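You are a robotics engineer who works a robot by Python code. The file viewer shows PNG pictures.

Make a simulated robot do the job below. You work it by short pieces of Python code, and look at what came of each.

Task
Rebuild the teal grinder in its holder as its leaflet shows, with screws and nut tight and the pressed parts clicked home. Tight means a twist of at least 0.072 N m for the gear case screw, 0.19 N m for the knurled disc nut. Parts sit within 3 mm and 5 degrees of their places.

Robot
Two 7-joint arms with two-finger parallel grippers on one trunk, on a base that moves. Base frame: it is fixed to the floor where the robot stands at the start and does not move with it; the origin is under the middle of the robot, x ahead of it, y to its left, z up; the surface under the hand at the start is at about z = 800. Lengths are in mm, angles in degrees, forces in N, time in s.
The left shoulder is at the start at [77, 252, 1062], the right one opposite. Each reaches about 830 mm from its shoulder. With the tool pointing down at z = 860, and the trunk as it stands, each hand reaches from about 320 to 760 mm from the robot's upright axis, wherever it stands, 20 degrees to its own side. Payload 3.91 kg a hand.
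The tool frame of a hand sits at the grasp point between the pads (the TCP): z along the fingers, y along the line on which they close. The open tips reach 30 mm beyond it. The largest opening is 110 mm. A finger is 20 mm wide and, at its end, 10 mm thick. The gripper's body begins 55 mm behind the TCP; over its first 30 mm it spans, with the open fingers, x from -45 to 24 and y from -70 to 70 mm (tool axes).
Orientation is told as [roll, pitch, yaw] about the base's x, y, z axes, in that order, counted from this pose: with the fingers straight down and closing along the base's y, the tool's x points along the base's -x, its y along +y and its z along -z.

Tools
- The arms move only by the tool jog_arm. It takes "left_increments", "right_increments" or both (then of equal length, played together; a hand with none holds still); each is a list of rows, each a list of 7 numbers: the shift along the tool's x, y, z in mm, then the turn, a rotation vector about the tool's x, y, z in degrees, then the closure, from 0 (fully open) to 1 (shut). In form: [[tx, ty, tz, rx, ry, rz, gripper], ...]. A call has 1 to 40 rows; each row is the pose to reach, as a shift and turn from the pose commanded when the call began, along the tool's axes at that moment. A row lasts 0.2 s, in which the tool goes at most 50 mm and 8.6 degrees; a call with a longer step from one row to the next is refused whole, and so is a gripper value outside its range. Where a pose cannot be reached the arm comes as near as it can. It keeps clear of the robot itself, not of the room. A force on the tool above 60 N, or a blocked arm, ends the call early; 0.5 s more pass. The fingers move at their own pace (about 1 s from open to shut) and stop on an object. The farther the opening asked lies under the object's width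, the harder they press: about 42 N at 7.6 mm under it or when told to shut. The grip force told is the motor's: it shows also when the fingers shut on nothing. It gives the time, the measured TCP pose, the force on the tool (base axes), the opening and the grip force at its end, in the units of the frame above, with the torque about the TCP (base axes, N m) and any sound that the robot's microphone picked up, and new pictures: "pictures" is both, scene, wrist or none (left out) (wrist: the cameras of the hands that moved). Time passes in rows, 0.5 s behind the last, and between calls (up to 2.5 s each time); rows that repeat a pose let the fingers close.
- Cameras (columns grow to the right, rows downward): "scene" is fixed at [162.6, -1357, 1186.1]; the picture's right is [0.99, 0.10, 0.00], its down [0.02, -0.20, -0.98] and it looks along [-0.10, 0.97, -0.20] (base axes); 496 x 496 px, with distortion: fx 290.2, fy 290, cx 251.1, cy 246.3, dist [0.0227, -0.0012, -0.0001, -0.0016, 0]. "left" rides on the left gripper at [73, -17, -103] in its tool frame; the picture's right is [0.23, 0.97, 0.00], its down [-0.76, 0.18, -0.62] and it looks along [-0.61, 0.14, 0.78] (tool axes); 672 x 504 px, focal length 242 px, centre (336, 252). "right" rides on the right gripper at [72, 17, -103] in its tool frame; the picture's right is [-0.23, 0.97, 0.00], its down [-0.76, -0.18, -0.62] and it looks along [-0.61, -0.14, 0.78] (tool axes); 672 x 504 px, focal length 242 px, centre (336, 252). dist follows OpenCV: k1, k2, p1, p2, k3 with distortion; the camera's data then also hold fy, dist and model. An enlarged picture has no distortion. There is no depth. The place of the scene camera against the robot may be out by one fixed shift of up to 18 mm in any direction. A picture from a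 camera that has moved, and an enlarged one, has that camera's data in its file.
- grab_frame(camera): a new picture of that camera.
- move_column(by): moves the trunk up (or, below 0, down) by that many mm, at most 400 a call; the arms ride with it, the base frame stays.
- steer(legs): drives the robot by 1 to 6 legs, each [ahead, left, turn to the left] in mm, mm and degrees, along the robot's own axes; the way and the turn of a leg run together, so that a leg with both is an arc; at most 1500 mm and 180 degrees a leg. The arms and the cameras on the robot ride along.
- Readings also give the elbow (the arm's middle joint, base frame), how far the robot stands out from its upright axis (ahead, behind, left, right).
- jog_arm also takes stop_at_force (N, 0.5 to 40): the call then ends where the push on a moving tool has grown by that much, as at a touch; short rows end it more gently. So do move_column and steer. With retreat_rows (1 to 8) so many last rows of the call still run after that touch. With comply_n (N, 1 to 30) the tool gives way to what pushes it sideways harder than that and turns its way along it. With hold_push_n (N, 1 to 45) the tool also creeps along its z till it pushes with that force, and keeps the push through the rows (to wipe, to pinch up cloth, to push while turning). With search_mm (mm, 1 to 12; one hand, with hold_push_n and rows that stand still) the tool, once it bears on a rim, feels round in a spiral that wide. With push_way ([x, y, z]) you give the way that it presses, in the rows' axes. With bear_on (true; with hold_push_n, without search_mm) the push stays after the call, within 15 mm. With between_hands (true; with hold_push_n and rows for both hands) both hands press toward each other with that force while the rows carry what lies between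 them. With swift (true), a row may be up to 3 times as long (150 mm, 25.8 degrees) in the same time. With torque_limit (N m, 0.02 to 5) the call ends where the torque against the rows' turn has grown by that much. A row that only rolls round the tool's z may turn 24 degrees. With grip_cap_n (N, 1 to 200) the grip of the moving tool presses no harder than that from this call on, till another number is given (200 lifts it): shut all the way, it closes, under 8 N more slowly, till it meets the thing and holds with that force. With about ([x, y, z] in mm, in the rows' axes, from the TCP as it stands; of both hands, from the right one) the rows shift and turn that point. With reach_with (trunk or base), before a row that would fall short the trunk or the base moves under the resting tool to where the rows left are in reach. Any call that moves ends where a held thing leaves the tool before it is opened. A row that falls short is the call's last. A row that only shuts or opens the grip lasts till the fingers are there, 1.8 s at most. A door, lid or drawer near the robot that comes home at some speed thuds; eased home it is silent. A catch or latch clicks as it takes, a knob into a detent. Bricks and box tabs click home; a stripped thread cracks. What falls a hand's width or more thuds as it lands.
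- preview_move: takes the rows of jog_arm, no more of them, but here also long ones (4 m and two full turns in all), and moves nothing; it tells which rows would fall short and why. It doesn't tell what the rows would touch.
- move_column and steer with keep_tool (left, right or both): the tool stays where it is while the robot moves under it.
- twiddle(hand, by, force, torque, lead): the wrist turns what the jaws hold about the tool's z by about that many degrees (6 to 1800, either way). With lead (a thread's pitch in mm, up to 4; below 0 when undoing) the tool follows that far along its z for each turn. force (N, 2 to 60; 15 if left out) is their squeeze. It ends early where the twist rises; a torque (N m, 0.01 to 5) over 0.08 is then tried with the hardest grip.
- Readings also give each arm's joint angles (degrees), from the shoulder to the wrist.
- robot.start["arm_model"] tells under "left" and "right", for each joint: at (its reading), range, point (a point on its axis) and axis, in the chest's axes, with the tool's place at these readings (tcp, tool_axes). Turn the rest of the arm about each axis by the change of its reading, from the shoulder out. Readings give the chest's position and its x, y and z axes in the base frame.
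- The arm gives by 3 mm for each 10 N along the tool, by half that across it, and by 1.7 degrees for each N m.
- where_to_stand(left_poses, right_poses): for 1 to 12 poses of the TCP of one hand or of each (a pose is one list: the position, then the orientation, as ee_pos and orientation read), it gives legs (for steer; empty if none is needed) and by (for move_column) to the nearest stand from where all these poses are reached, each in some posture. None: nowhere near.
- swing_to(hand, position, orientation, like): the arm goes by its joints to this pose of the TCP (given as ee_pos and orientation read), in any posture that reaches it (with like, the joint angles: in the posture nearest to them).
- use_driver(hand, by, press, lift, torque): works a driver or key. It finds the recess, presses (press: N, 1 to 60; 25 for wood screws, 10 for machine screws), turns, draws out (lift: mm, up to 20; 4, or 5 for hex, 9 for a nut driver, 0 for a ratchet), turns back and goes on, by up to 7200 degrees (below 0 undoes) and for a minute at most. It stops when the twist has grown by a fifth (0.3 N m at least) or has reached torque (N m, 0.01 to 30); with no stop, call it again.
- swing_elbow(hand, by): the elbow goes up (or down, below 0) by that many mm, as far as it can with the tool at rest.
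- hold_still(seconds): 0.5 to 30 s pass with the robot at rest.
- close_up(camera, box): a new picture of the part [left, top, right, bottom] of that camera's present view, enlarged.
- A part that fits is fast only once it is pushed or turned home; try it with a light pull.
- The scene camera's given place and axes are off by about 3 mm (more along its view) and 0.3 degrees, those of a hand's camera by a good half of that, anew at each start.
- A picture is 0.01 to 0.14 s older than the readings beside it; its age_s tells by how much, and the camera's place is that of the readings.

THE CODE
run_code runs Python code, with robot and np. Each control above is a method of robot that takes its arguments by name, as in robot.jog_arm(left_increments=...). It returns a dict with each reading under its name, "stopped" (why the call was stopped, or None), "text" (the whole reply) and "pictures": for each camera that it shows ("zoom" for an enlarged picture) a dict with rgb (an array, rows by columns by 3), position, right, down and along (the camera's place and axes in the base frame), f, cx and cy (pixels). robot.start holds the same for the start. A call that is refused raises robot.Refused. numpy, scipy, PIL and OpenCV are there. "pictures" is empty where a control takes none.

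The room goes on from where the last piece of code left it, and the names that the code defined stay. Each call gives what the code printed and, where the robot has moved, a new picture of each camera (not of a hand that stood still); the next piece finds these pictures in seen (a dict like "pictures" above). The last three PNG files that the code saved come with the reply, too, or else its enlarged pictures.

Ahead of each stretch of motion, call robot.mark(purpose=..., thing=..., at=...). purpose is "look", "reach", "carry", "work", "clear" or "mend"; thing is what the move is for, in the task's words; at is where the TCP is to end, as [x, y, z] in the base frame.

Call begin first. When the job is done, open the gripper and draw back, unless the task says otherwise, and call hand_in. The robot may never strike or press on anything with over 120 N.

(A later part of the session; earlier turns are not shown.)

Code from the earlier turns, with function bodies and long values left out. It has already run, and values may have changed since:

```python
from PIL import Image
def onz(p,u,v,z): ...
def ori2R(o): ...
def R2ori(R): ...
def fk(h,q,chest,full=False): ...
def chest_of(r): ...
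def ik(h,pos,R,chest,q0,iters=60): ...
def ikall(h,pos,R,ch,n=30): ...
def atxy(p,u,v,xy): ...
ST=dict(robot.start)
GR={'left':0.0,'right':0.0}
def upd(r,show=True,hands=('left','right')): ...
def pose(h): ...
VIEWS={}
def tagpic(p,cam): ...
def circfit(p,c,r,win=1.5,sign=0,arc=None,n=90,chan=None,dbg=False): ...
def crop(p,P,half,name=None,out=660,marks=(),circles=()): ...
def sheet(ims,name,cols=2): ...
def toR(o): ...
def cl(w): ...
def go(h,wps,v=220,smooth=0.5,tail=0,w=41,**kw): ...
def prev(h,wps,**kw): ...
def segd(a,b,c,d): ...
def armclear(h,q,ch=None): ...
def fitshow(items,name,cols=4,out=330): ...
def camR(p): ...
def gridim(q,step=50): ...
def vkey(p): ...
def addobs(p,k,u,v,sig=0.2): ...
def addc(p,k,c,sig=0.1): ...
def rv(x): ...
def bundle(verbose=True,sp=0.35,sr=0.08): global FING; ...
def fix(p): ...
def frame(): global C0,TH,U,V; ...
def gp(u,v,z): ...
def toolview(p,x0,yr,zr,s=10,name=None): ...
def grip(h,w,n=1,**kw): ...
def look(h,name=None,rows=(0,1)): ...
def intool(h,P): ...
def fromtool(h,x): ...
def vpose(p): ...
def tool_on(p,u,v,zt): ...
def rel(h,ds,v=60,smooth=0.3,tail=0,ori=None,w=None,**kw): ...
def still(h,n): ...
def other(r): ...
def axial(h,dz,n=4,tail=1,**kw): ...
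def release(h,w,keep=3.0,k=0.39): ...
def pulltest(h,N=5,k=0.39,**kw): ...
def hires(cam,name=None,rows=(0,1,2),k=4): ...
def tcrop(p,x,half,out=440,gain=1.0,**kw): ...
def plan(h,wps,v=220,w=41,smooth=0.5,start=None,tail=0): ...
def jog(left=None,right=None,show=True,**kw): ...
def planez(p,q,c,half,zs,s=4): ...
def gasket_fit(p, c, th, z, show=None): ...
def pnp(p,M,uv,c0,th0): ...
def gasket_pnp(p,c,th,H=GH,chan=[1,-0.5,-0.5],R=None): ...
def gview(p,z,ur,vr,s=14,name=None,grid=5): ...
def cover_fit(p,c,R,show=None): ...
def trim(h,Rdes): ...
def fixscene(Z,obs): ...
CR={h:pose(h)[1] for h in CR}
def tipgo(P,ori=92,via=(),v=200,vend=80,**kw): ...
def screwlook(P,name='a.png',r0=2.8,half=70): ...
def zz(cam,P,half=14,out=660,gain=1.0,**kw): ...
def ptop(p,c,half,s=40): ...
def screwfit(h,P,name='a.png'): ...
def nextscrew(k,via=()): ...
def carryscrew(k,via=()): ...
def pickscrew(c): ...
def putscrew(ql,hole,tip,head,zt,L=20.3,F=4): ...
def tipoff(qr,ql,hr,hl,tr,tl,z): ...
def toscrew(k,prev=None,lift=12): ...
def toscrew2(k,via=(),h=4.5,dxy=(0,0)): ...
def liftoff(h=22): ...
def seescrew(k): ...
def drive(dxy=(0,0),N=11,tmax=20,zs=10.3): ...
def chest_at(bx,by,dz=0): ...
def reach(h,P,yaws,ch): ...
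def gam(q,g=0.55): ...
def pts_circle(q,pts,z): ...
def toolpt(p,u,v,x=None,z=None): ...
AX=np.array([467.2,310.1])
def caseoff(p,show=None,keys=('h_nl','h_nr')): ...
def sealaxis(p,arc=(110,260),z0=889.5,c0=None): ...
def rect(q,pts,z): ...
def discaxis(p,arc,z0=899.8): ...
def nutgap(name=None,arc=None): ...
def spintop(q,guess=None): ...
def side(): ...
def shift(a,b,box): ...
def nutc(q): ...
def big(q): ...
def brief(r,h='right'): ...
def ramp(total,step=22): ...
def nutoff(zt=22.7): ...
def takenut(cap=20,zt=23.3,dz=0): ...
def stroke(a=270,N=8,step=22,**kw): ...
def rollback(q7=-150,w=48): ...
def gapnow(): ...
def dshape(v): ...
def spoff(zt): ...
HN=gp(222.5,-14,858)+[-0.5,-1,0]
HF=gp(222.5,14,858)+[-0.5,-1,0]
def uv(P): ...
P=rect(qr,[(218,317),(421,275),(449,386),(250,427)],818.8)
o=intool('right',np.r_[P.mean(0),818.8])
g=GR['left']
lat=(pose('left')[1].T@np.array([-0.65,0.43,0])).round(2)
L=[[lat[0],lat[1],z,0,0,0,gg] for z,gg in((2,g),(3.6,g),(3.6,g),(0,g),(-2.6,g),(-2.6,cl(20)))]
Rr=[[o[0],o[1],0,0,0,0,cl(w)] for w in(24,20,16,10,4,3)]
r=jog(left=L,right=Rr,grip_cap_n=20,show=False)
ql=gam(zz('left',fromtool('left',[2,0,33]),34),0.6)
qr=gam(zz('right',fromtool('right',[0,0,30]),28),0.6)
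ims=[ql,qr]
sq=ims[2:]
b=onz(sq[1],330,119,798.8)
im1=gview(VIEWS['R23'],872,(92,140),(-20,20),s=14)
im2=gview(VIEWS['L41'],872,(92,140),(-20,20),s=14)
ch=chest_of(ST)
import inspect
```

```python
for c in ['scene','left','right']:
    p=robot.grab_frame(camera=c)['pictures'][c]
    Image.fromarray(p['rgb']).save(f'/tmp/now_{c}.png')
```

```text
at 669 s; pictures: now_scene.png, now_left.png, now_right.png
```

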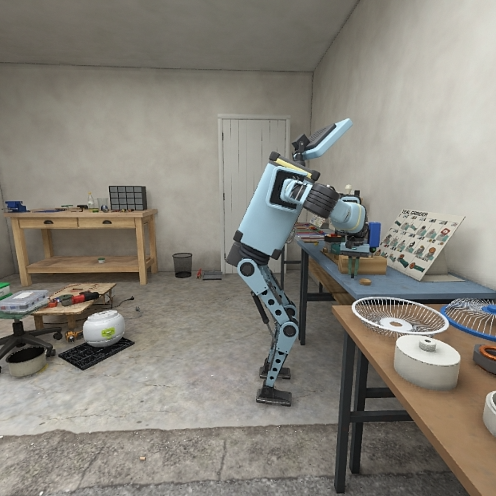

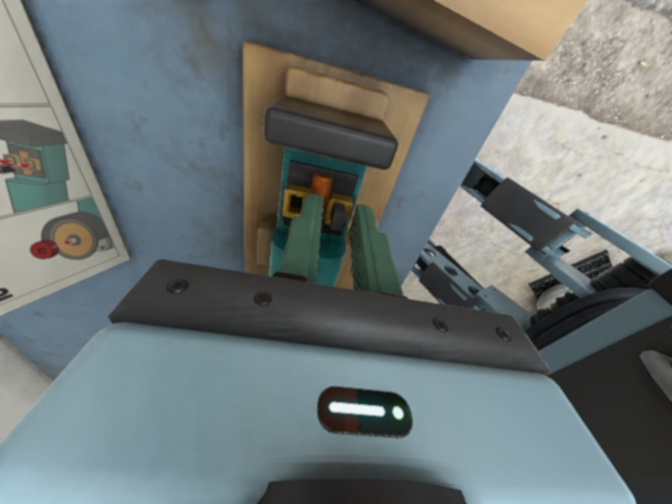

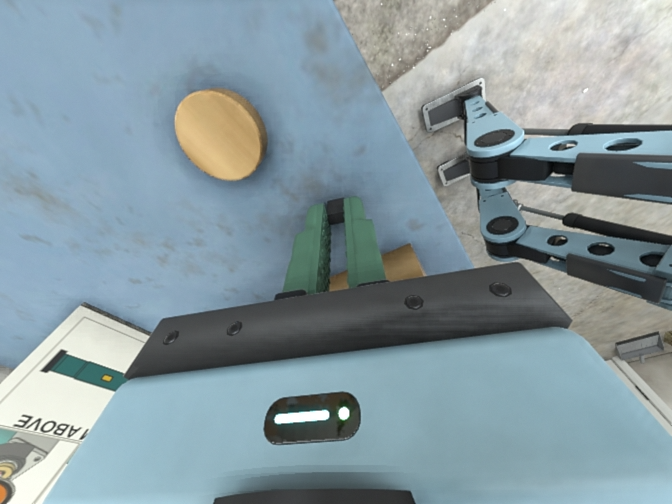

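```python
import glob,os
fs=sorted(glob.glob('/tmp/*.png'),key=os.path.getmtime)
print([os.path.basename(f) for f in fs])
print(os.getcwd(), sorted(glob.glob('*.png'),key=os.path.getmtime))
for k,p in VIEWS.items(): print(k,np.round(p['position']),np.round(p['along'],2),p['rgb'].shape)
```

```text
['now_scene.png', 'now_left.png', 'now_right.png']
/workdir/runs/start0 ['c.png', 'b.png', 'a.png']
L1 [ 448.  532. 1176.] [ 0.61  0.14 -0.78] (2016, 2688, 3)
R1 [ 472.  237. 1196.] [ 0.61 -0.14 -0.78] (2016, 2688, 3)
L2 [ 612.  110. 1095.] [-0.08  0.62 -0.78] (2016, 2688, 3)
R2 [ 556. -221.  999.] [ 0.61 -0.14 -0.78] (2016, 2688, 3)
L3 [636.  72. 941.] [-0.23  0.58 -0.78] (2016, 2688, 3)
L4 [495. 238. 999.] [-0.23  0.58 -0.78] (2016, 2688, 3)
L5 [496. 239. 973.] [-0.23  0.58 -0.78] (2016, 2688, 3)
L6 [496. 239. 976.] [-0.23  0.58 -0.78] (2016, 2688, 3)
L7 [655. 242. 995.] [-0.23  0.58 -0.78] (2016, 2688, 3)
L8 [ 496.  238. 1048.] [-0.24  0.58 -0.78] (2016, 2688, 3)
L9 [ 496.  238. 1024.] [-0.23  0.58 -0.78] (2016, 2688, 3)
L10 [ 354.  501. 1089.] [ 0.61  0.14 -0.78] (2016, 2688, 3)
R3 [ 557. -223.  942.] [ 0.61 -0.15 -0.78] (2016, 2688, 3)
R4 [ 391.  324. 1069.] [ 0.61 -0.14 -0.78] (2016, 2688, 3)
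L11 [ 355.  502. 1089.] [ 0.61  0.14 -0.78] (2016, 2688, 3)
R5 [ 474. -249.  945.] [ 0.61 -0.14 -0.78] (2016, 2688, 3)
L12 [ 354.  501. 1089.] [ 0.61  0.14 -0.78] (2016, 2688, 3)
R6 [ 479. -248.  935.] [ 0.61 -0.15 -0.78] (2016, 2688, 3)
R7 [ 387.  324. 1067.] [ 0.61 -0.14 -0.78] (2016, 2688, 3)
R8 [ 393.  326. 1054.] [ 0.61 -0.14 -0.78] (2016, 2688, 3)
L13 [ 354.  501. 1088.] [ 0.61  0.14 -0.78] (2016, 2688, 3)
R9 [ 391.  326. 1005.] [ 0.61 -0.14 -0.78] (2016, 2688, 3)
R10 [ 391.  326. 1006.] [ 0.61 -0.14 -0.78] (2016, 2688, 3)
L14 [ 354.  501. 1088.] [ 0.61  0.14 -0.78] (2016, 2688, 3)
L15 [338. 445. 945.] [ 0.6   0.16 -0.78] (2016, 2688, 3)
R11 [ 556. -121. 1176.] [ 0.12  0.62 -0.78] (2016, 2688, 3)
L16 [339. 445. 935.] [ 0.6   0.16 -0.78] (2016, 2688, 3)
L17 [ 495.  246. 1012.] [-0.23  0.58 -0.78] (2016, 2688, 3)
L18 [ 495.  246. 1001.] [-0.23  0.58 -0.78] (2016, 2688, 3)
L19 [ 496.  246. 1001.] [-0.23  0.58 -0.78] (2016, 2688, 3)
L20 [493. 248. 996.] [-0.23  0.58 -0.78] (2016, 2688, 3)
L21 [679. 445. 983.] [ 0.6   0.14 -0.79] (2016, 2688, 3)
L22 [678. 444. 952.] [ 0.6   0.14 -0.78] (2016, 2688, 3)
L23 [ 522.  256. 1078.] [-0.45  0.44 -0.78] (2016, 2688, 3)
L24 [ 523.  254. 1034.] [-0.45  0.43 -0.78] (2016, 2688, 3)
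L25 [ 523.  255. 1020.] [-0.45  0.43 -0.78] (2016, 2688, 3)
L26 [ 521.  256. 1015.] [-0.44  0.44 -0.78] (2016, 2688, 3)
L27 [ 521.  256. 1015.] [-0.44  0.44 -0.78] (2016, 2688, 3)
L28 [ 416.  482. 1090.] [ 0.61  0.14 -0.78] (2016, 2688, 3)
R12 [ 556. -121. 1178.] [ 0.12  0.62 -0.78] (2016, 2688, 3)
R13 [ 557. -120. 1086.] [ 0.11  0.61 -0.79] (2016, 2688, 3)
R14 [ 557. -120. 1087.] [ 0.12  0.6  -0.79] (2016, 2688, 3)
R15 [ 559. -120. 1187.] [ 0.12  0.6  -0.79] (2016, 2688, 3)
L29 [ 416.  681. 1089.] [ 0.61  0.14 -0.78] (2016, 2688, 3)
L31 [ 426.  574. 1091.] [ 0.6  -0.17 -0.78] (2016, 2688, 3)
R16 [ 517.   84. 1199.] [ 0.56  0.28 -0.78] (2016, 2688, 3)
L32 [ 426.  573. 1091.] [ 0.6  -0.16 -0.78] (2016, 2688, 3)
R17 [ 422.  304. 1158.] [ 0.58  0.32 -0.75] (2016, 2688, 3)
R18 [ 471.   79. 1197.] [ 0.58  0.32 -0.75] (2016, 2688, 3)
L33 [ 454.  373. 1090.] [ 0.6  -0.16 -0.78] (2016, 2688, 3)
L34 [736. 315. 969.] [ 0.59  0.21 -0.78] (2016, 2688, 3)
L35 [738. 315. 939.] [ 0.59  0.21 -0.78] (2016, 2688, 3)
R19 [ 559. -130. 1073.] [ 0.12  0.66 -0.74] (2016, 2688, 3)
L36 [ 394.  287. 1069.] [ 0.59  0.21 -0.78] (2016, 2688, 3)
R20 [ 711. -270.  976.] [ 0.41  0.47 -0.78] (2016, 2688, 3)
L37 [ 394.  284. 1064.] [ 0.59  0.21 -0.78] (2016, 2688, 3)
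R21 [ 711. -274.  936.] [ 0.41  0.47 -0.78] (2016, 2688, 3)
R22 [ 712. -273.  935.] [ 0.41  0.47 -0.78] (2016, 2688, 3)
L38 [491. 583. 973.] [ 0.27  0.56 -0.78] (2016, 2688, 3)
R23 [ 453.  100. 1127.] [ 0.59  0.19 -0.78] (2016, 2688, 3)
L39 [488. 587. 938.] [ 0.26  0.57 -0.78] (2016, 2688, 3)
L40 [489. 585. 940.] [ 0.26  0.57 -0.78] (2016, 2688, 3)
L41 [ 395.  282. 1039.] [ 0.58  0.22 -0.79] (2016, 2688, 3)
L42 [ 396.  282. 1017.] [ 0.58  0.22 -0.79] (2016, 2688, 3)
R24 [ 392.  287. 1063.] [ 0.59  0.19 -0.78] (2016, 2688, 3)
L43 [679. 587. 970.] [ 0.18  0.6  -0.78] (2016, 2688, 3)
R25 [ 394.  286. 1027.] [ 0.59  0.19 -0.78] (2016, 2688, 3)
L44 [676. 587. 937.] [ 0.18  0.6  -0.78] (2016, 2688, 3)
L45 [678. 589. 935.] [ 0.18  0.6  -0.78] (2016, 2688, 3)
L46 [676. 587. 933.] [ 0.18  0.6  -0.78] (2016, 2688, 3)
L47 [ 494.  251. 1066.] [-0.23  0.58 -0.78] (2016, 2688, 3)
R26 [ 581. -212.  975.] [ 0.42  0.46 -0.78] (2016, 2688, 3)
L48 [ 493.  249. 1050.] [-0.23  0.58 -0.78] (2016, 2688, 3)
R27 [ 579. -212.  937.] [ 0.42  0.46 -0.78] (2016, 2688, 3)
L49 [ 493.  249. 1034.] [-0.23  0.58 -0.78] (2016, 2688, 3)
L50 [ 493.  250. 1034.] [-0.23  0.58 -0.78] (2016, 2688, 3)
R28 [ 579. -212.  937.] [ 0.42  0.46 -0.78] (2016, 2688, 3)
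L51 [595. 456. 977.] [-0.07  0.61 -0.79] (2016, 2688, 3)
R29 [ 524.  257. 1066.] [-0.46  0.43 -0.78] (2016, 2688, 3)
R30 [ 524.  260. 1049.] [-0.46  0.42 -0.78] (2016, 2688, 3)
R31 [ 435.  381. 1048.] [ 0.25 -0.58 -0.78] (2016, 2688, 3)
R32 [ 435.  380. 1047.] [ 0.25 -0.58 -0.78] (2016, 2688, 3)
R33 [ 435.  381. 1038.] [ 0.25 -0.57 -0.78] (2016, 2688, 3)
R34 [ 398.  343. 1063.] [ 0.53 -0.31 -0.79] (2016, 2688, 3)
R35 [ 510.  246. 1042.] [-0.35  0.51 -0.78] (2016, 2688, 3)
L52 [ 512.   15. 1014.] [-0.23  0.58 -0.78] (2016, 2688, 3)
L53 [ 514.   19. 1008.] [-0.23  0.58 -0.78] (2016, 2688, 3)
L54 [ 514.   16. 1007.] [-0.23  0.58 -0.78] (2016, 2688, 3)
at 669 s; pictures: none, as the robot has not moved
```

```python
for n,k in (('a.png','R23'),('b.png','L37'),('c.png','R18')):
    Image.fromarray(VIEWS[k]['rgb'][:1150]).resize((1344,575),Image.LANCZOS).save(n)
```

```text
at 669 s; pictures: a.png, b.png, c.png
```

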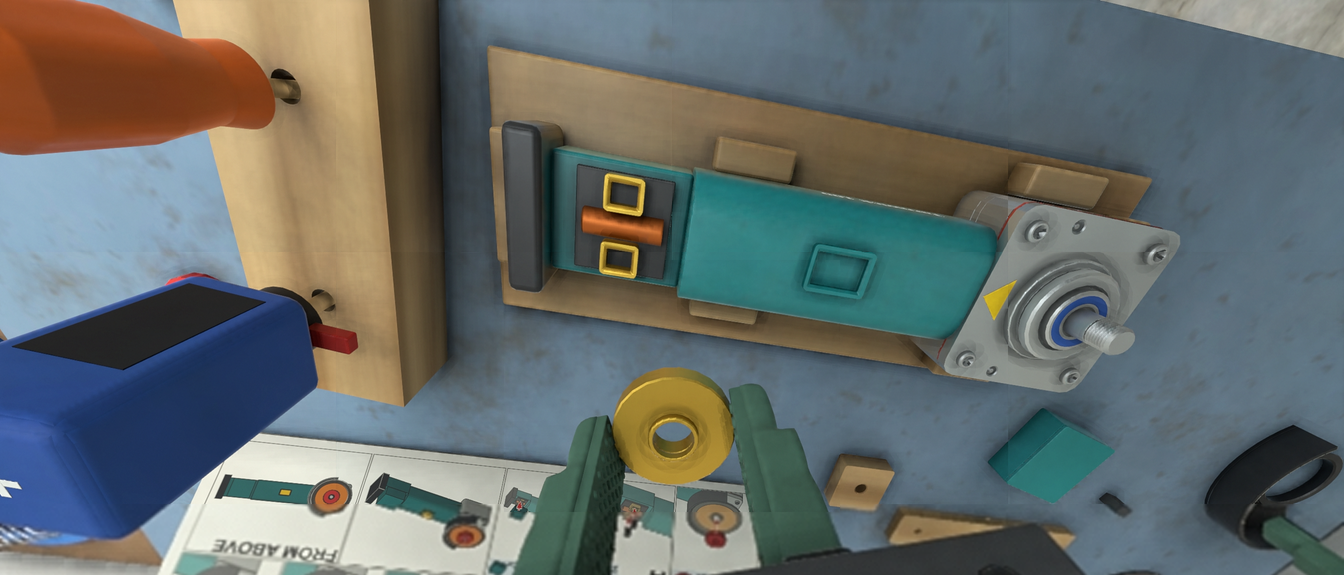

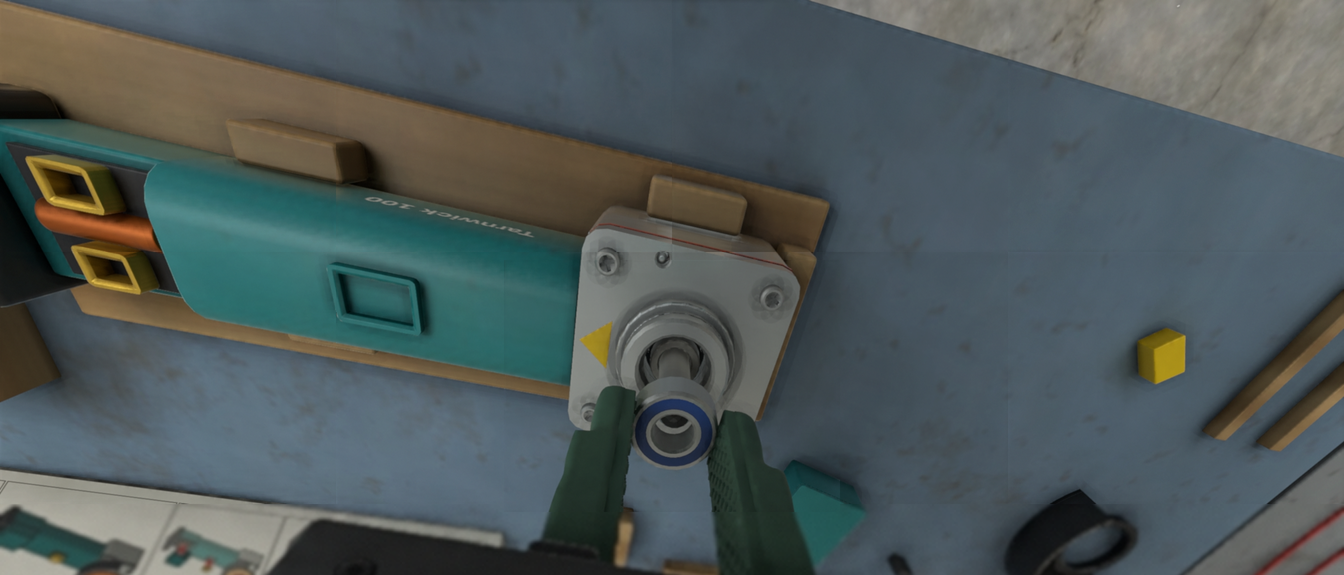

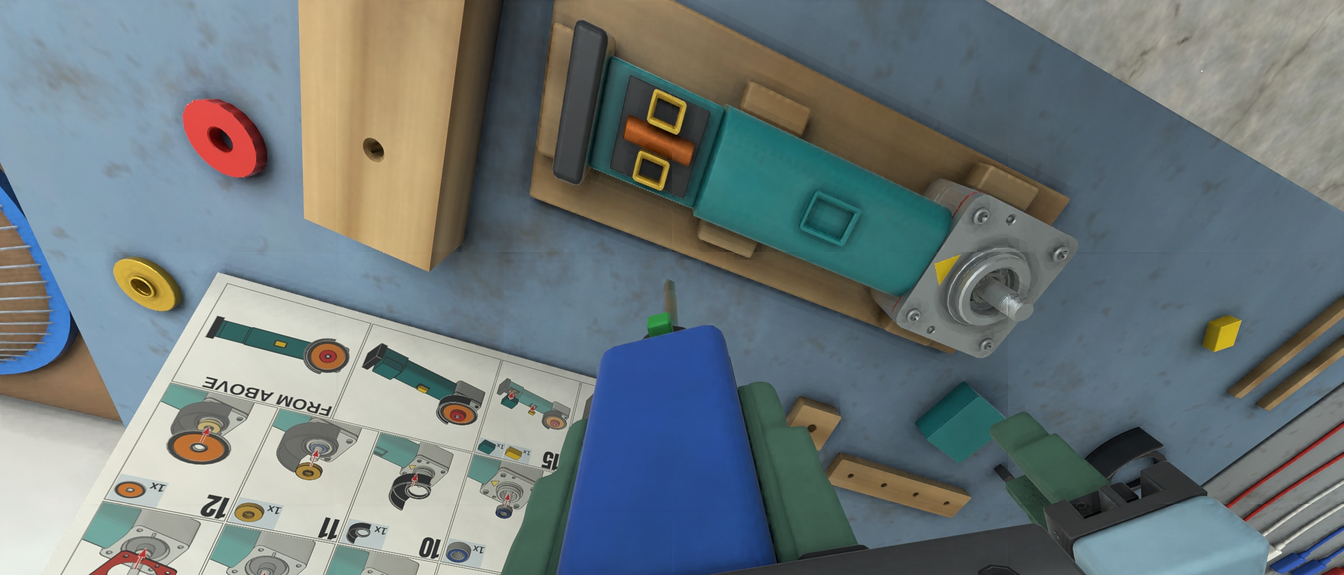

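```python
im=VIEWS['R18']['rgb'][540:980,380:1200]
Image.fromarray(im[::-1,::-1]).resize((1640,880),Image.LANCZOS).save('a.png')
im=VIEWS['R23']['rgb'][860:1140,380:1150]
Image.fromarray(im[::-1,::-1]).resize((1540,560),Image.LANCZOS).save('b.png')
Image.fromarray(VIEWS['L33']['rgb']).resize((1344,1008),Image.LANCZOS).save('c.png')
```

```text
at 669 s; pictures: a.png, b.png, c.png
```

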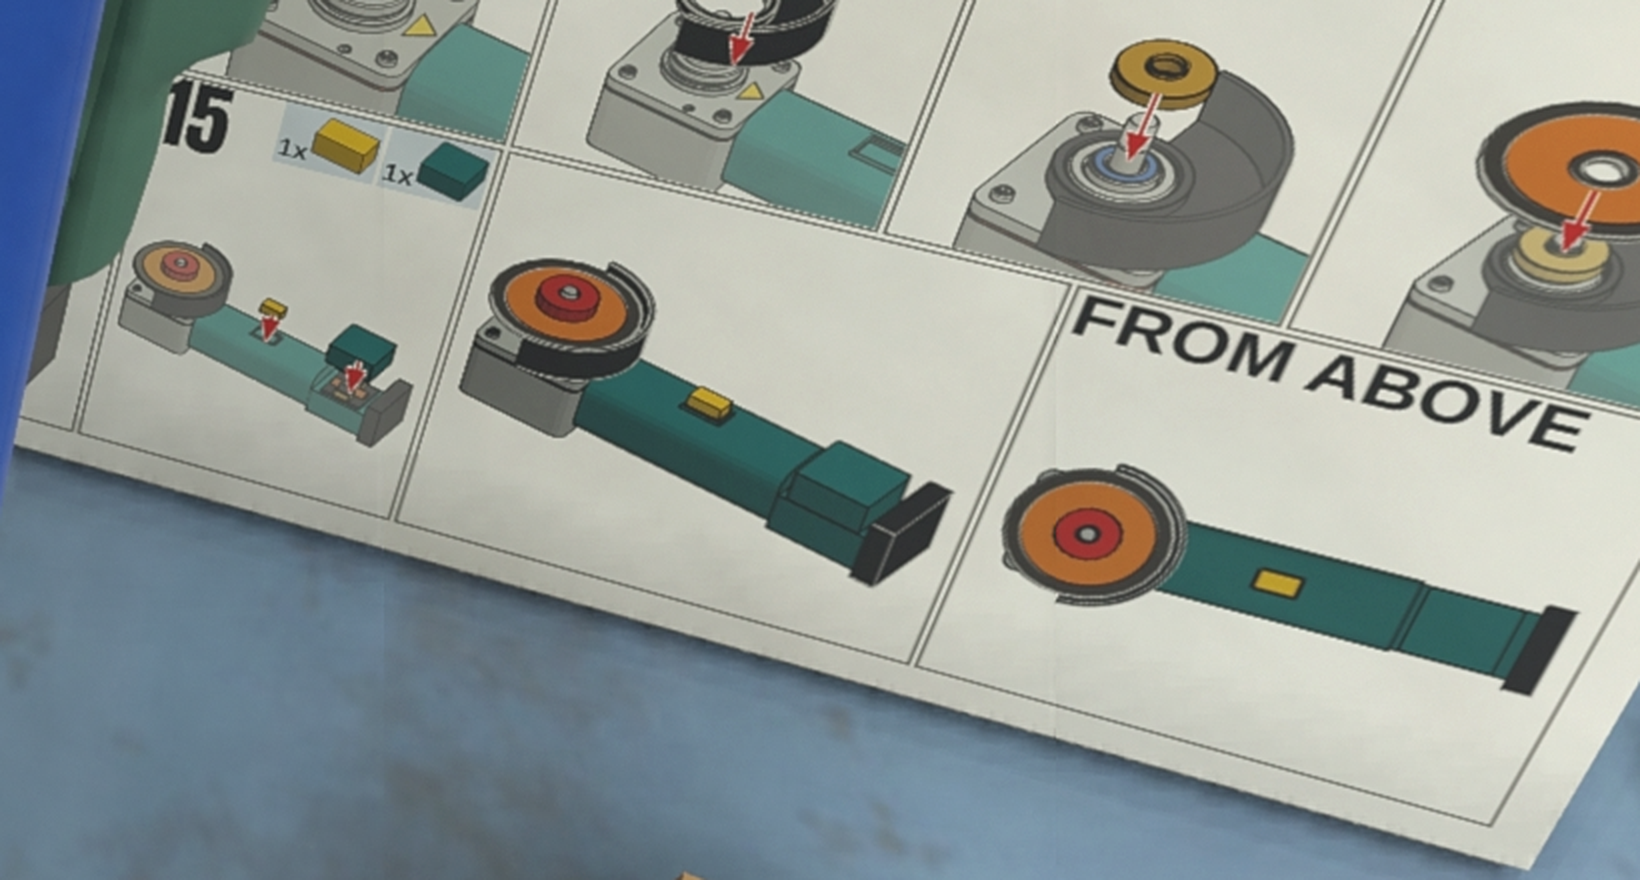

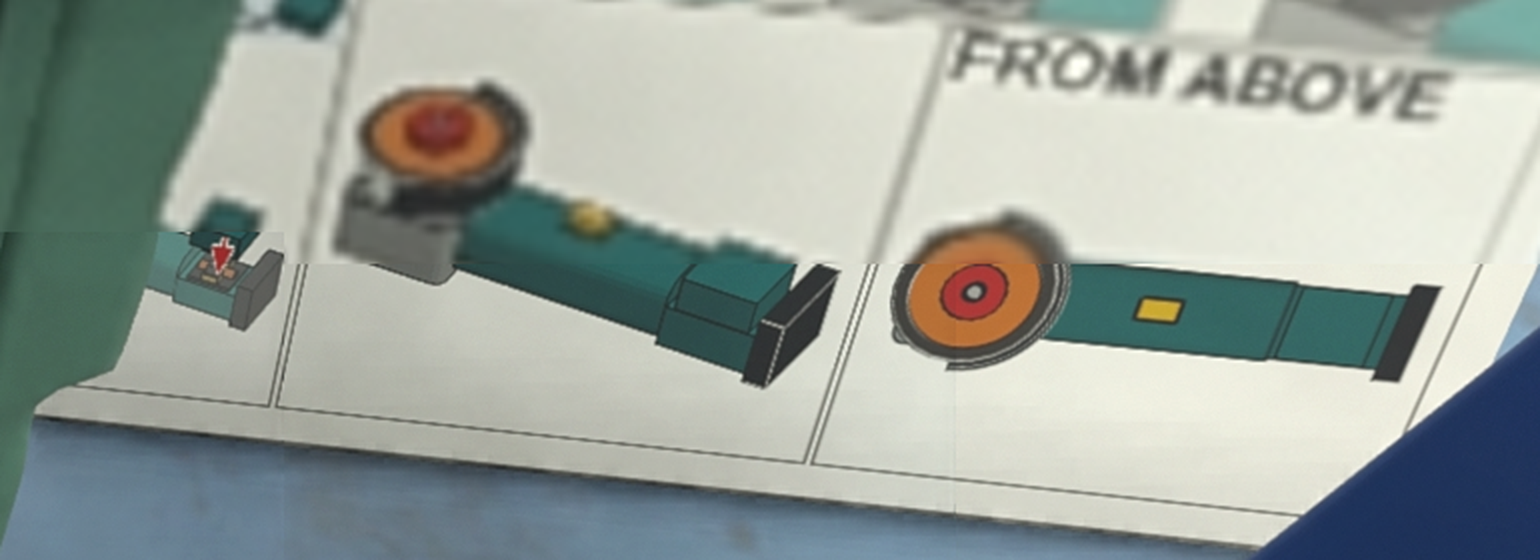

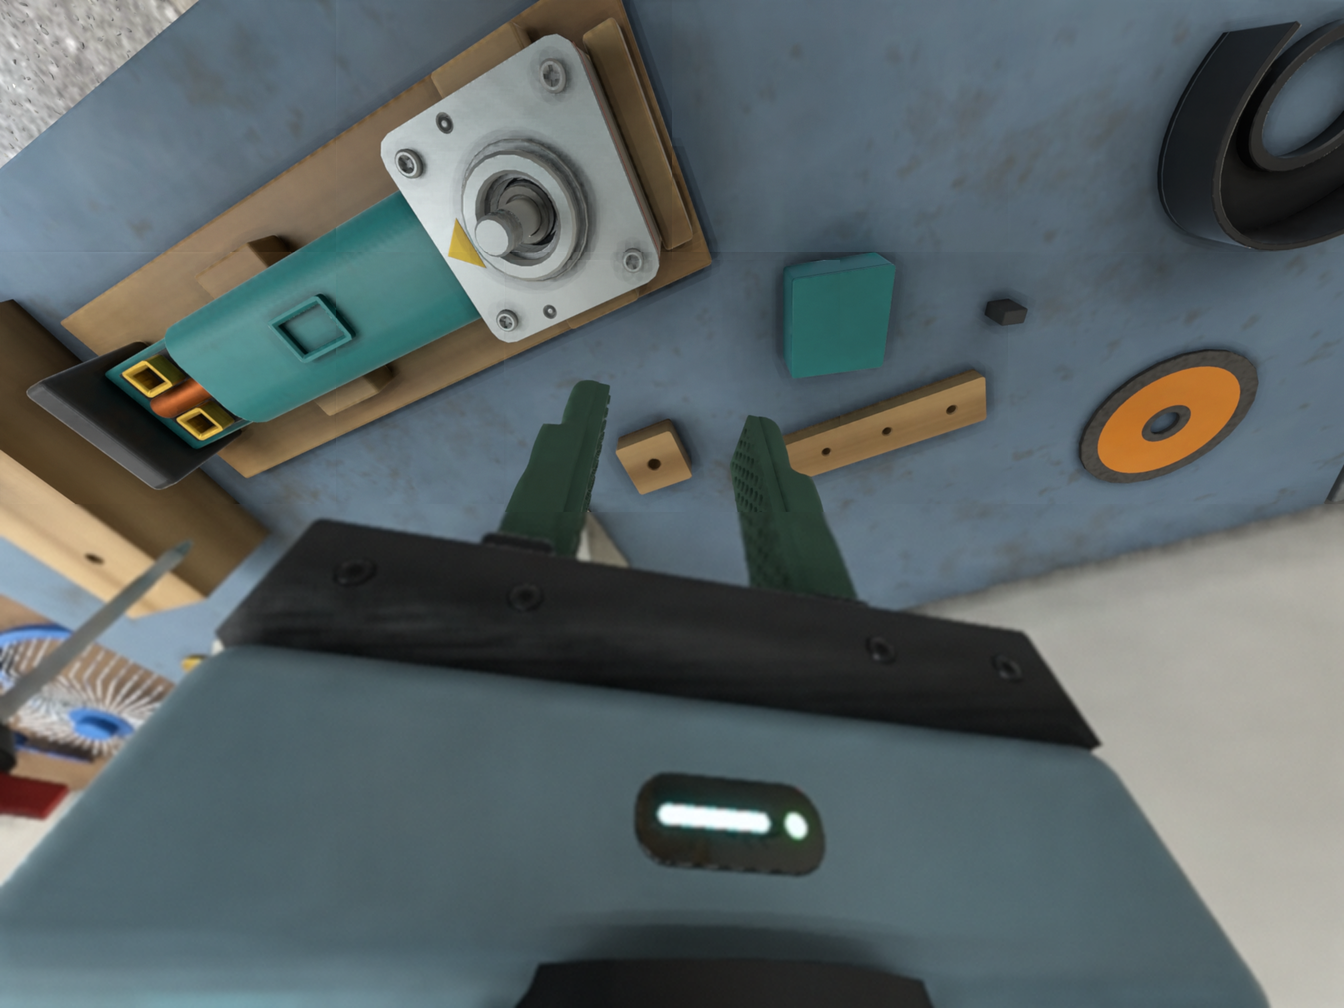

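```python
SL=np.array([400.8,568.2,810.8])
pL,_=pose('left');pR,_=pose('right')
wl=[(pL+[0,0,30],None,None,120),((486,130,972),98.4,24),((478,330,972),80,28),((450,490,925),58,30),((412,557,872),52.7,30),((401.5,567.5,856),52.7,30,120)]
wr=[(pR+[0,0,25],None,None,100),(pR+[0,0,190],None),((476,-125,1080),66),((503,30,1080),22),((511,85,1020),8.4),((HF[0],HF[1]+0.5,940),8.4),((HF[0],HF[1]+0.5,914),8.4,None,100)]
rl=plan('left',wl);rr=plan('right',wr);print(len(rl),len(rr))
print(robot.preview_move(left_increments=rl)['text'][:900])
print(robot.preview_move(right_increments=rr)['text'][:900])
ch=chest_of(ST);q=np.array(ST['right_joint angles'],float)
p0=pR;R0=CR['right']
for r in rr:
    P=p0+R0@np.array(r[:3]);R=R0@rv(r[3:6])
    q,e,m,el=ik('right',P,R,ch,q)
    print(P.round(),round(e,1),round(m),armclear('right',q,ch))
print(ST['right_elbow'],ST['left_elbow'])
```

```text
17 19
left hand would fall short: row 13, 14, 15 (row 13: joint 4 at its end (1 is at the shoulder); short by 32.0 mm and 3.0 degrees; another posture of the arm reaches the last pose; with reach_with the robot looks for a place from which the rows are in reach)
right hand would fall short: row 13, 14, 15, 16, 17, 18, 19 (row 13: the arm would meet the other arm; short by 13.0 mm and 3.0 degrees; the last pose is in reach with the trunk moved by -200.0 mm; with reach_with the robot looks for a place from which the rows are in reach)
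[ 471. -143.  848.] 0.0 10 ([143, 96], array([ 281., -377., 1112.]), array([ 470., -144., 1038.]))
[ 471. -143.  863.] 0.0 9 ([143, 96], array([ 278., -378., 1114.]), array([ 470., -144., 1053.]))
[ 471. -143.  894.] 0.0 7 ([143, 102], array([ 276., -380., 1125.]), array([ 470., -144., 1084.]))
[ 471. -143.  935.] 0.0 6 ([150, 122], array([ 274., -382., 1138.]), array([ 470., -144., 1125.]))
[ 471. -143.  979.] 0.0 5 ([169, 153], array([ 275., -382., 1151.]), array([ 470., -144., 1169.]))
[ 472. -140. 1022.] 0.0 6 ([193, 187], array([ 283., -380., 1164.]), array([ 471., -140., 1212.]))
[ 475. -128. 1058.] 0.0 8 ([213, 214], array([ 301., -375., 1179.]), array([ 474., -129., 1248.]))
[ 479. -106. 1077.] 0.0 9 ([219, 225], array([ 326., -365., 1193.]), array([ 479., -106., 1266.]))
[ 484.  -78. 1080.] 0.0 9 ([213, 223], array([ 354., -351., 1205.]), array([ 484.,  -79., 1270.]))
[ 489.  -50. 1080.] 0.0 10 ([209, 221], array([ 380., -333., 1215.]), array([ 489.,  -50., 1270.]))
[ 494.  -21. 1080.] 0.0 12 ([208, 223], array([ 406., -313., 1225.]), array([ 494.,  -21., 1270.]))
[ 499.    8. 1078.] 0.0 13 ([210, 227], array([ 429., -290., 1232.]), array([ 499.,    8., 1268.]))
[ 504.   37. 1066.] 0.0 15 ([207, 225], array([ 451., -266., 1233.]), array([ 504.,   37., 1255.]))
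[ 508.   64. 1039.] 0.0 16 ([197, 214], array([ 472., -242., 1224.]), array([ 508.,   64., 1229.]))
[ 511.   82. 1002.] 0.0 17 ([181, 195], array([ 487., -225., 1204.]), array([ 511.,   82., 1192.]))
[512.  89. 963.] 0.0 18 ([155, 170], array([ 494., -218., 1178.]), array([ 512.,   89., 1153.]))
[512.  91. 932.] 0.0 18 ([131, 143], array([ 495., -216., 1155.]), array([ 512.,   91., 1122.]))
[512.  91. 918.] 0.0 19 ([120, 131], array([ 495., -215., 1144.]), array([ 512.,   91., 1108.]))
[512.  91. 914.] 0.0 19 ([117, 127], array([ 495., -215., 1140.]), array([ 512.,   91., 1104.]))
[291.2, -377.4, 1131.8] [520.0, 391.5, 1082.5]
at 669 s; pictures: scene
```

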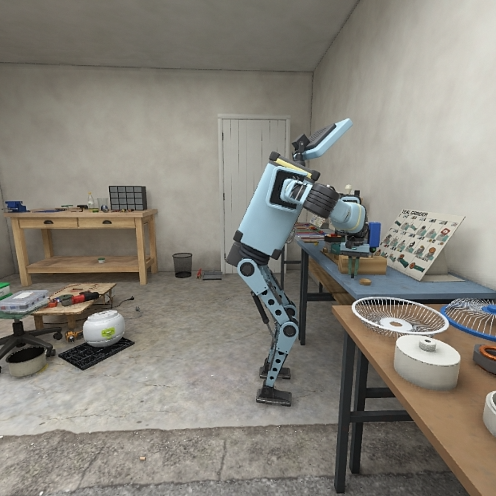

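```python
print({k:v for k,v in ST.items() if 'chest' in k or 'column' in k or 'trunk' in k})
for wl in ([(pL+[0,0,30],None,None,120),((486,130,972),98.4,24),((490,330,972),80,28),((485,480,925),60,30),((445,550,872),52.7,30),((401.5,567.5,852),52.7,30,120)],
           [(pL+[0,0,30],None,None,120),((486,130,972),98.4,24),((495,330,972),80,28),((490,480,915),60,30),((445,555,862),52.7,30),((401.5,567.5,850),52.7,30,120),((400.8,568.2,835.5),52.7,30,120)]):
    rl=plan('left',wl);print(len(rl))
    print(robot.preview_move(left_increments=rl)['text'][:500])
    q=np.array(ST['left_joint angles'],float)
    for r in rl:
        P=pL+CR['left']@np.array(r[:3]);R=CR['left']@rv(r[3:6])
        q,e,m,el=ik('left',P,R,ch,q);print(P.round(),round(e,1),round(m),q.round())
print(robot.where_to_stand(left_poses=[[401,568,836,0,0,52.7],[401,568,870,0,0,52.7],[484,196,910,0,0,98.4],[560,438,845,0,0,84]])['text'])
```

```text
{'trunk travel left (down, up)': [-423.0, 91.0], 'chest position': [183.1, 195.6, 1169.0], 'chest axes': [[0.911, 0.0013, -0.4124], [-0.0014, 1.0, 0.0001], [0.4124, 0.0005, 0.911]]}
26
every row is in reach
[487.  85. 899.] 0.0 17 [ 113.   -6. -101.   97.  -93.   80.   22.]
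[487.  85. 911.] 0.0 17 [ 114.   -6. -100.   98.  -91.   80.   23.]
[487.  88. 924.] 0.0 18 [116.  -5. -99.  99. -90.  80.  27.]
[487.  92. 932.] 0.0 19 [117.  -4. -99. 100. -89.  80.  34.]
[487.  97. 937.] 0.0 19 [118.  -4. -99. 101. -88.  80.  42.]
[487. 101. 942.] 0.0 20 [119.  -3. -99. 102. -87.  80.  50.]
[487. 106. 947.] 0.0 21 [120.  -2. -99. 103. -87.  80.  58.]
[487. 111. 952.] 0.0 22 [120.  -1. -98. 104. -86.  80.  66.]
[486. 116. 957.] 0.0 23 [121.  -0. -98. 105. -85.  81.  74.]
[486. 121. 962.] 0.0 24 [122.   1. -98. 106. -85.  81.  82.]
[486. 126. 967.] 0.0 25 [123.   2. -98. 107. -84.  81.  90.]
[486. 143. 971.] 0.0 27 [123.   4. -98. 110. -84.  81.  94.]
[487. 176. 972.] 0.0 29 [123.  10. -98. 115. -84.  81.  93.]
[488. 218. 972.] 0.0 23 [123.  18. -98. 121. -85.  81.  88.]
[489. 261. 972.] 0.0 18 [123.  26. -98. 126. -86.  83.  81.]
[489. 303. 971.] 0.0 13 [121.  34. -97. 131. -87.  84.  73.]
[489. 345. 965.] 0.0 10 [120.  42. -97. 134. -89.  85.  64.]
[488. 386. 954.] 0.0 8 [116.  51. -96. 136. -92.  87.  53.]
[487. 427. 942.] 0.0 6 [112.  60. -93. 138. -95.  87.  40.]
[482. 466. 927.] 0.0 6 [105.  68. -90. 138. -98.  87.  28.]
[472. 501. 908.] 0.0 5 [  96.   75.  -84.  139. -102.   86.   17.]
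[455. 530. 887.] 0.0 5 [  84.   81.  -77.  139. -106.   82.    8.]
[436. 550. 870.] 0.0 4 [  71.   87.  -70.  140. -109.   78.    3.]
[417. 561. 859.] 0.0 2 [  60.   90.  -63.  142. -112.   73.    2.]
[406. 566. 854.] 0.0 1 [  51.   93.  -57.  143. -114.   70.    2.]
[401. 567. 852.] 0.0 1 [  44.   94.  -52.  143. -114.   69.    3.]
26
every row is in reach
[487.  85. 899.] 0.0 17 [ 113.   -6. -101.   97.  -93.   80.   22.]
[487.  85. 911.] 0.0 17 [ 114.   -6. -100.   98.  -91.   80.   23.]
[487.  88. 925.] 0.0 18 [116.  -5. -99.  99. -90.  80.  27.]
[487.  92. 932.] 0.0 19 [117.  -4. -99. 100. -89.  80.  35.]
[487.  97. 937.] 0.0 19 [118.  -4. -99. 101. -88.  80.  43.]
[487. 102. 943.] 0.0 20 [119.  -3. -99. 102. -87.  80.  51.]
[487. 107. 948.] 0.0 21 [120.  -2. -99. 103. -87.  80.  59.]
[487. 112. 953.] 0.0 22 [121.  -1. -98. 104. -86.  80.  68.]
[486. 117. 958.] 0.0 23 [121.  -0. -98. 105. -85.  81.  76.]
[486. 122. 963.] 0.0 24 [122.   1. -98. 106. -84.  81.  84.]
[486. 130. 968.] 0.0 25 [123.   2. -98. 107. -84.  81.  91.]
[487. 152. 971.] 0.0 29 [123.   6. -98. 111. -84.  81.  94.]
[489. 189. 972.] 0.0 27 [123.  12. -98. 117. -85.  81.  91.]
[491. 233. 972.] 0.0 22 [123.  20. -98. 122. -86.  82.  85.]
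[493. 277. 972.] 0.0 17 [122.  29. -98. 127. -87.  83.  78.]
[494. 320. 969.] 0.0 13 [121.  37. -97. 131. -88.  85.  69.]
[494. 362. 959.] 0.0 10 [118.  46. -96. 134. -91.  86.  58.]
[493. 404. 944.] 0.0 8 [114.  54. -95. 136. -94.  87.  47.]
[491. 444. 928.] 0.0 7 [108.  63. -92. 137. -98.  87.  34.]
[483. 482. 910.] 0.0 7 [ 100.   70.  -88.  137. -102.   86.   22.]
[468. 517. 889.] 0.0 6 [  89.   78.  -81.  138. -105.   84.   12.]
[448. 543. 870.] 0.0 5 [  76.   84.  -74.  139. -109.   79.    5.]
[427. 559. 858.] 0.0 4 [  64.   89.  -66.  140. -112.   75.    2.]
[410. 565. 848.] 0.0 3 [  54.   91.  -60.  141. -114.   71.    2.]
[402. 568. 840.] 0.0 2 [  47.   93.  -56.  142. -117.   68.    3.]
[401. 568. 835.] 0.0 3 [  41.   92.  -52.  141. -117.   67.    3.]
legs: [[-75.0, 0.0, 0.0]]
by: 0.0
at 669 s; pictures: scene
```

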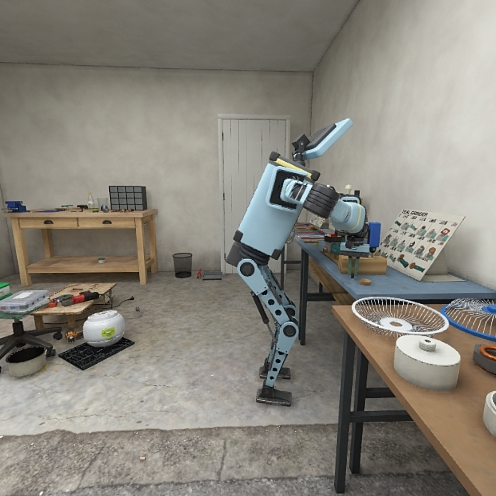

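```python
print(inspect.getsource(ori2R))
import types,builtins
used=set()
def names(co):
    s=set(co.co_names)
    for c_ in co.co_consts:
        if isinstance(c_,types.CodeType): s|=names(c_)
    return s
G=globals()
for nm,fn in list(G.items()):
    if isinstance(fn,types.FunctionType) and fn.__globals__ is G:
        bad=names(fn.__code__)&{'R0','p0','ch','q','r','e','m','el','P','R','SL','pL','pR','wl','wr','rl','rr','im','fs','f','k','p','n','c'}
        if bad: print(nm,bad)
```

```text
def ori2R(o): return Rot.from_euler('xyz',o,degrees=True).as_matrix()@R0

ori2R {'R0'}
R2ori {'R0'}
at 669 s; pictures: none, as the robot has not moved
```

```python
R0=np.diag([-1.,1,-1])
print(pose('left')[1].round(3),CR['left'].round(3),pose('right')[1].round(3),CR['right'].round(3),sep='\n')
def trace(h,rows,clear=False):
    qq=np.array(ST[h+'_joint angles'],float);cc=chest_of(ST);pp=pose(h)[0]
    for r_ in rows:
        P_=pp+CR[h]@np.array(r_[:3]);R_=CR[h]@rv(r_[3:6])
        qq,e_,m_,el_=ik(h,P_,R_,cc,qq);print(P_.round(),np.round(R2ori(R_)),round(e_,1),round(m_),qq.round(),armclear(h,qq,cc)[0] if clear else '')
wl=[(pL+[0,0,30],None,None,120),((486,130,972),98.4,24),((492,330,972),80,28),((487,480,920),60,30),((445,552,868),52.7,30),((401.5,567.5,852),52.7,30,120)]
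rl=plan('left',wl);print(len(rl));print(robot.preview_move(left_increments=rl)['text'][:500]);trace('left',rl)
rr=plan('right',wr);n_=max(len(rl),len(rr))
print(robot.preview_move(left_increments=rl+[rl[-1]]*(n_-len(rl)),right_increments=rr+[rr[-1]]*(n_-len(rr)))['text'][:500])
```

```text
[[ 0.146 -0.989 -0.004]
 [-0.989 -0.146  0.005]
 [-0.005  0.003 -1.   ]]
[[ 0.146 -0.989 -0.   ]
 [-0.989 -0.146 -0.   ]
 [ 0.     0.    -1.   ]]
[[-0.262 -0.965 -0.001]
 [-0.965  0.262  0.004]
 [-0.003  0.002 -1.   ]]
[[-0.261 -0.965  0.004]
 [-0.965  0.261  0.002]
 [-0.003 -0.003 -1.   ]]
18
every row is in reach
[487.  85. 899.] [ 0.  0. 98.] 0.0 17 [ 113.   -6. -101.   97.  -93.   80.   22.] 
[487.  88. 914.] [ 0.  0. 98.] 0.0 18 [ 115.   -5. -100.   99.  -91.   80.   22.] 
[487. 103. 940.] [ 0.  0. 98.] 0.0 20 [119.  -3. -99. 102. -88.  80.  22.] 
[487. 132. 961.] [ 0.  0. 97.] 0.0 26 [122.   3. -98. 108. -85.  80.  22.] 
[487. 171. 971.] [ 0.  0. 95.] 0.0 30 [123.   9. -98. 114. -85.  81.  18.] 
[489. 214. 972.] [ 0.  0. 91.] 0.0 24 [123.  17. -98. 120. -86.  81.  13.] 
[490. 257. 972.] [ 0.  0. 87.] 0.0 18 [122.  25. -98. 126. -86.  82.   7.] 
[491. 300. 971.] [ 0.  0. 83.] 0.0 14 [121.  33. -97. 130. -88.  84.  -1.] 
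[491. 342. 965.] [ 0.  0. 78.] 0.0 11 [119.  42. -97. 133. -89.  85. -11.] 
[490. 383. 954.] [ 0.  0. 73.] 0.0 8 [116.  51. -96. 136. -92.  86. -22.] 
[489. 424. 940.] [ 0.  0. 68.] 0.0 7 [111.  59. -93. 137. -96.  87. -34.] 
[485. 463. 924.] [ 0.  0. 62.] 0.0 6 [105.  67. -90. 138. -99.  87. -47.] 
[474. 499. 905.] [ 0.  0. 58.] 0.0 6 [  96.   74.  -84.  138. -103.   85.  -58.] 
[457. 529. 884.] [ 0.  0. 55.] 0.0 5 [  84.   81.  -77.  139. -106.   82.  -67.] 
[438. 550. 868.] [ 0.  0. 53.] 0.0 4 [  71.   86.  -70.  140. -109.   77.  -72.] 
[418. 562. 858.] [ 0.  0. 53.] 0.0 3 [  60.   90.  -63.  141. -112.   73.  -73.] 
[406. 566. 854.] [ 0.  0. 53.] 0.0 2 [  51.   93.  -57.  142. -113.   70.  -73.] 
[401. 567. 852.] [ 0.  0. 53.] 0.0 1 [  44.   94.  -51.  143. -114.   68.  -72.] 
every row is in reach
at 669 s; pictures: scene
```

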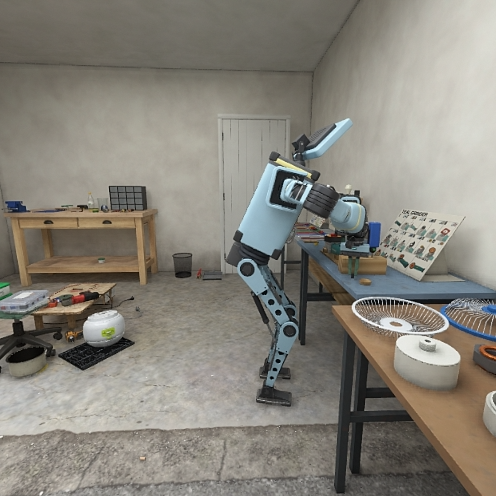

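```python
robot.mark(purpose='carry',thing='second carbon brush',at=[float(HF[0]),float(HF[1]+0.5),914])
r=jog(left=rl,right=rr);brief(r,'right');brief(r,'left')
print(armclear('right',np.array(ST['right_joint angles'],float)))
pr=look('right','R36');pl=look('left','L55')
a=gview(pr,859,(195,250),(-28,30),s=12)
q1=crop(pr,gp(222,8,859),230,out=696)
Image.fromarray(np.hstack([a,q1['im']])).save('a.png')
q2=crop(pl,SL,200,out=800,name='b.png',marks=[SL])
```

```text
t=672.8 stopped=None
 left [400.4, 569.8, 852.4] [0.3, -0.1, 52.8] F=[-0.8, -0.2, 1.1] T=[-0.02, -0.01, 0.0] w=29.1 gf=0.2 q=[85, 93, -92, 143, -114, 71, -74]
 right [513.3, 92.3, 911.8] [0.0, 0.7, 8.5] F=[-0.2, -0.4, -0.2] T=[0.02, -0.02, 0.0] w=11.1 gf=17.5 q=[114, 33, -101, 124, 84, -81, 84]
  left joints allow a turn about the tool's z of: [90.0, -240.0]
  right joints allow a turn about the tool's z of: [90.0, -250.0]
672.8 None [513.3, 92.3, 911.8] [0.0, 0.7, 8.5] [-0.2, -0.4, -0.2] [0.02, -0.02, 0.0] 11.1 elbow 1157.1 q7 83.7 []
672.8 None [400.4, 569.8, 852.4] [0.3, -0.1, 52.8] [-0.8, -0.2, 1.1] [-0.02, -0.01, 0.0] 29.1 elbow 1157.3 q7 -73.7 []
([119, 132], array([ 497., -211., 1155.]), array([ 515.,   92., 1102.]))
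at 673 s; pictures: scene, right, left, a.png, b.png
```

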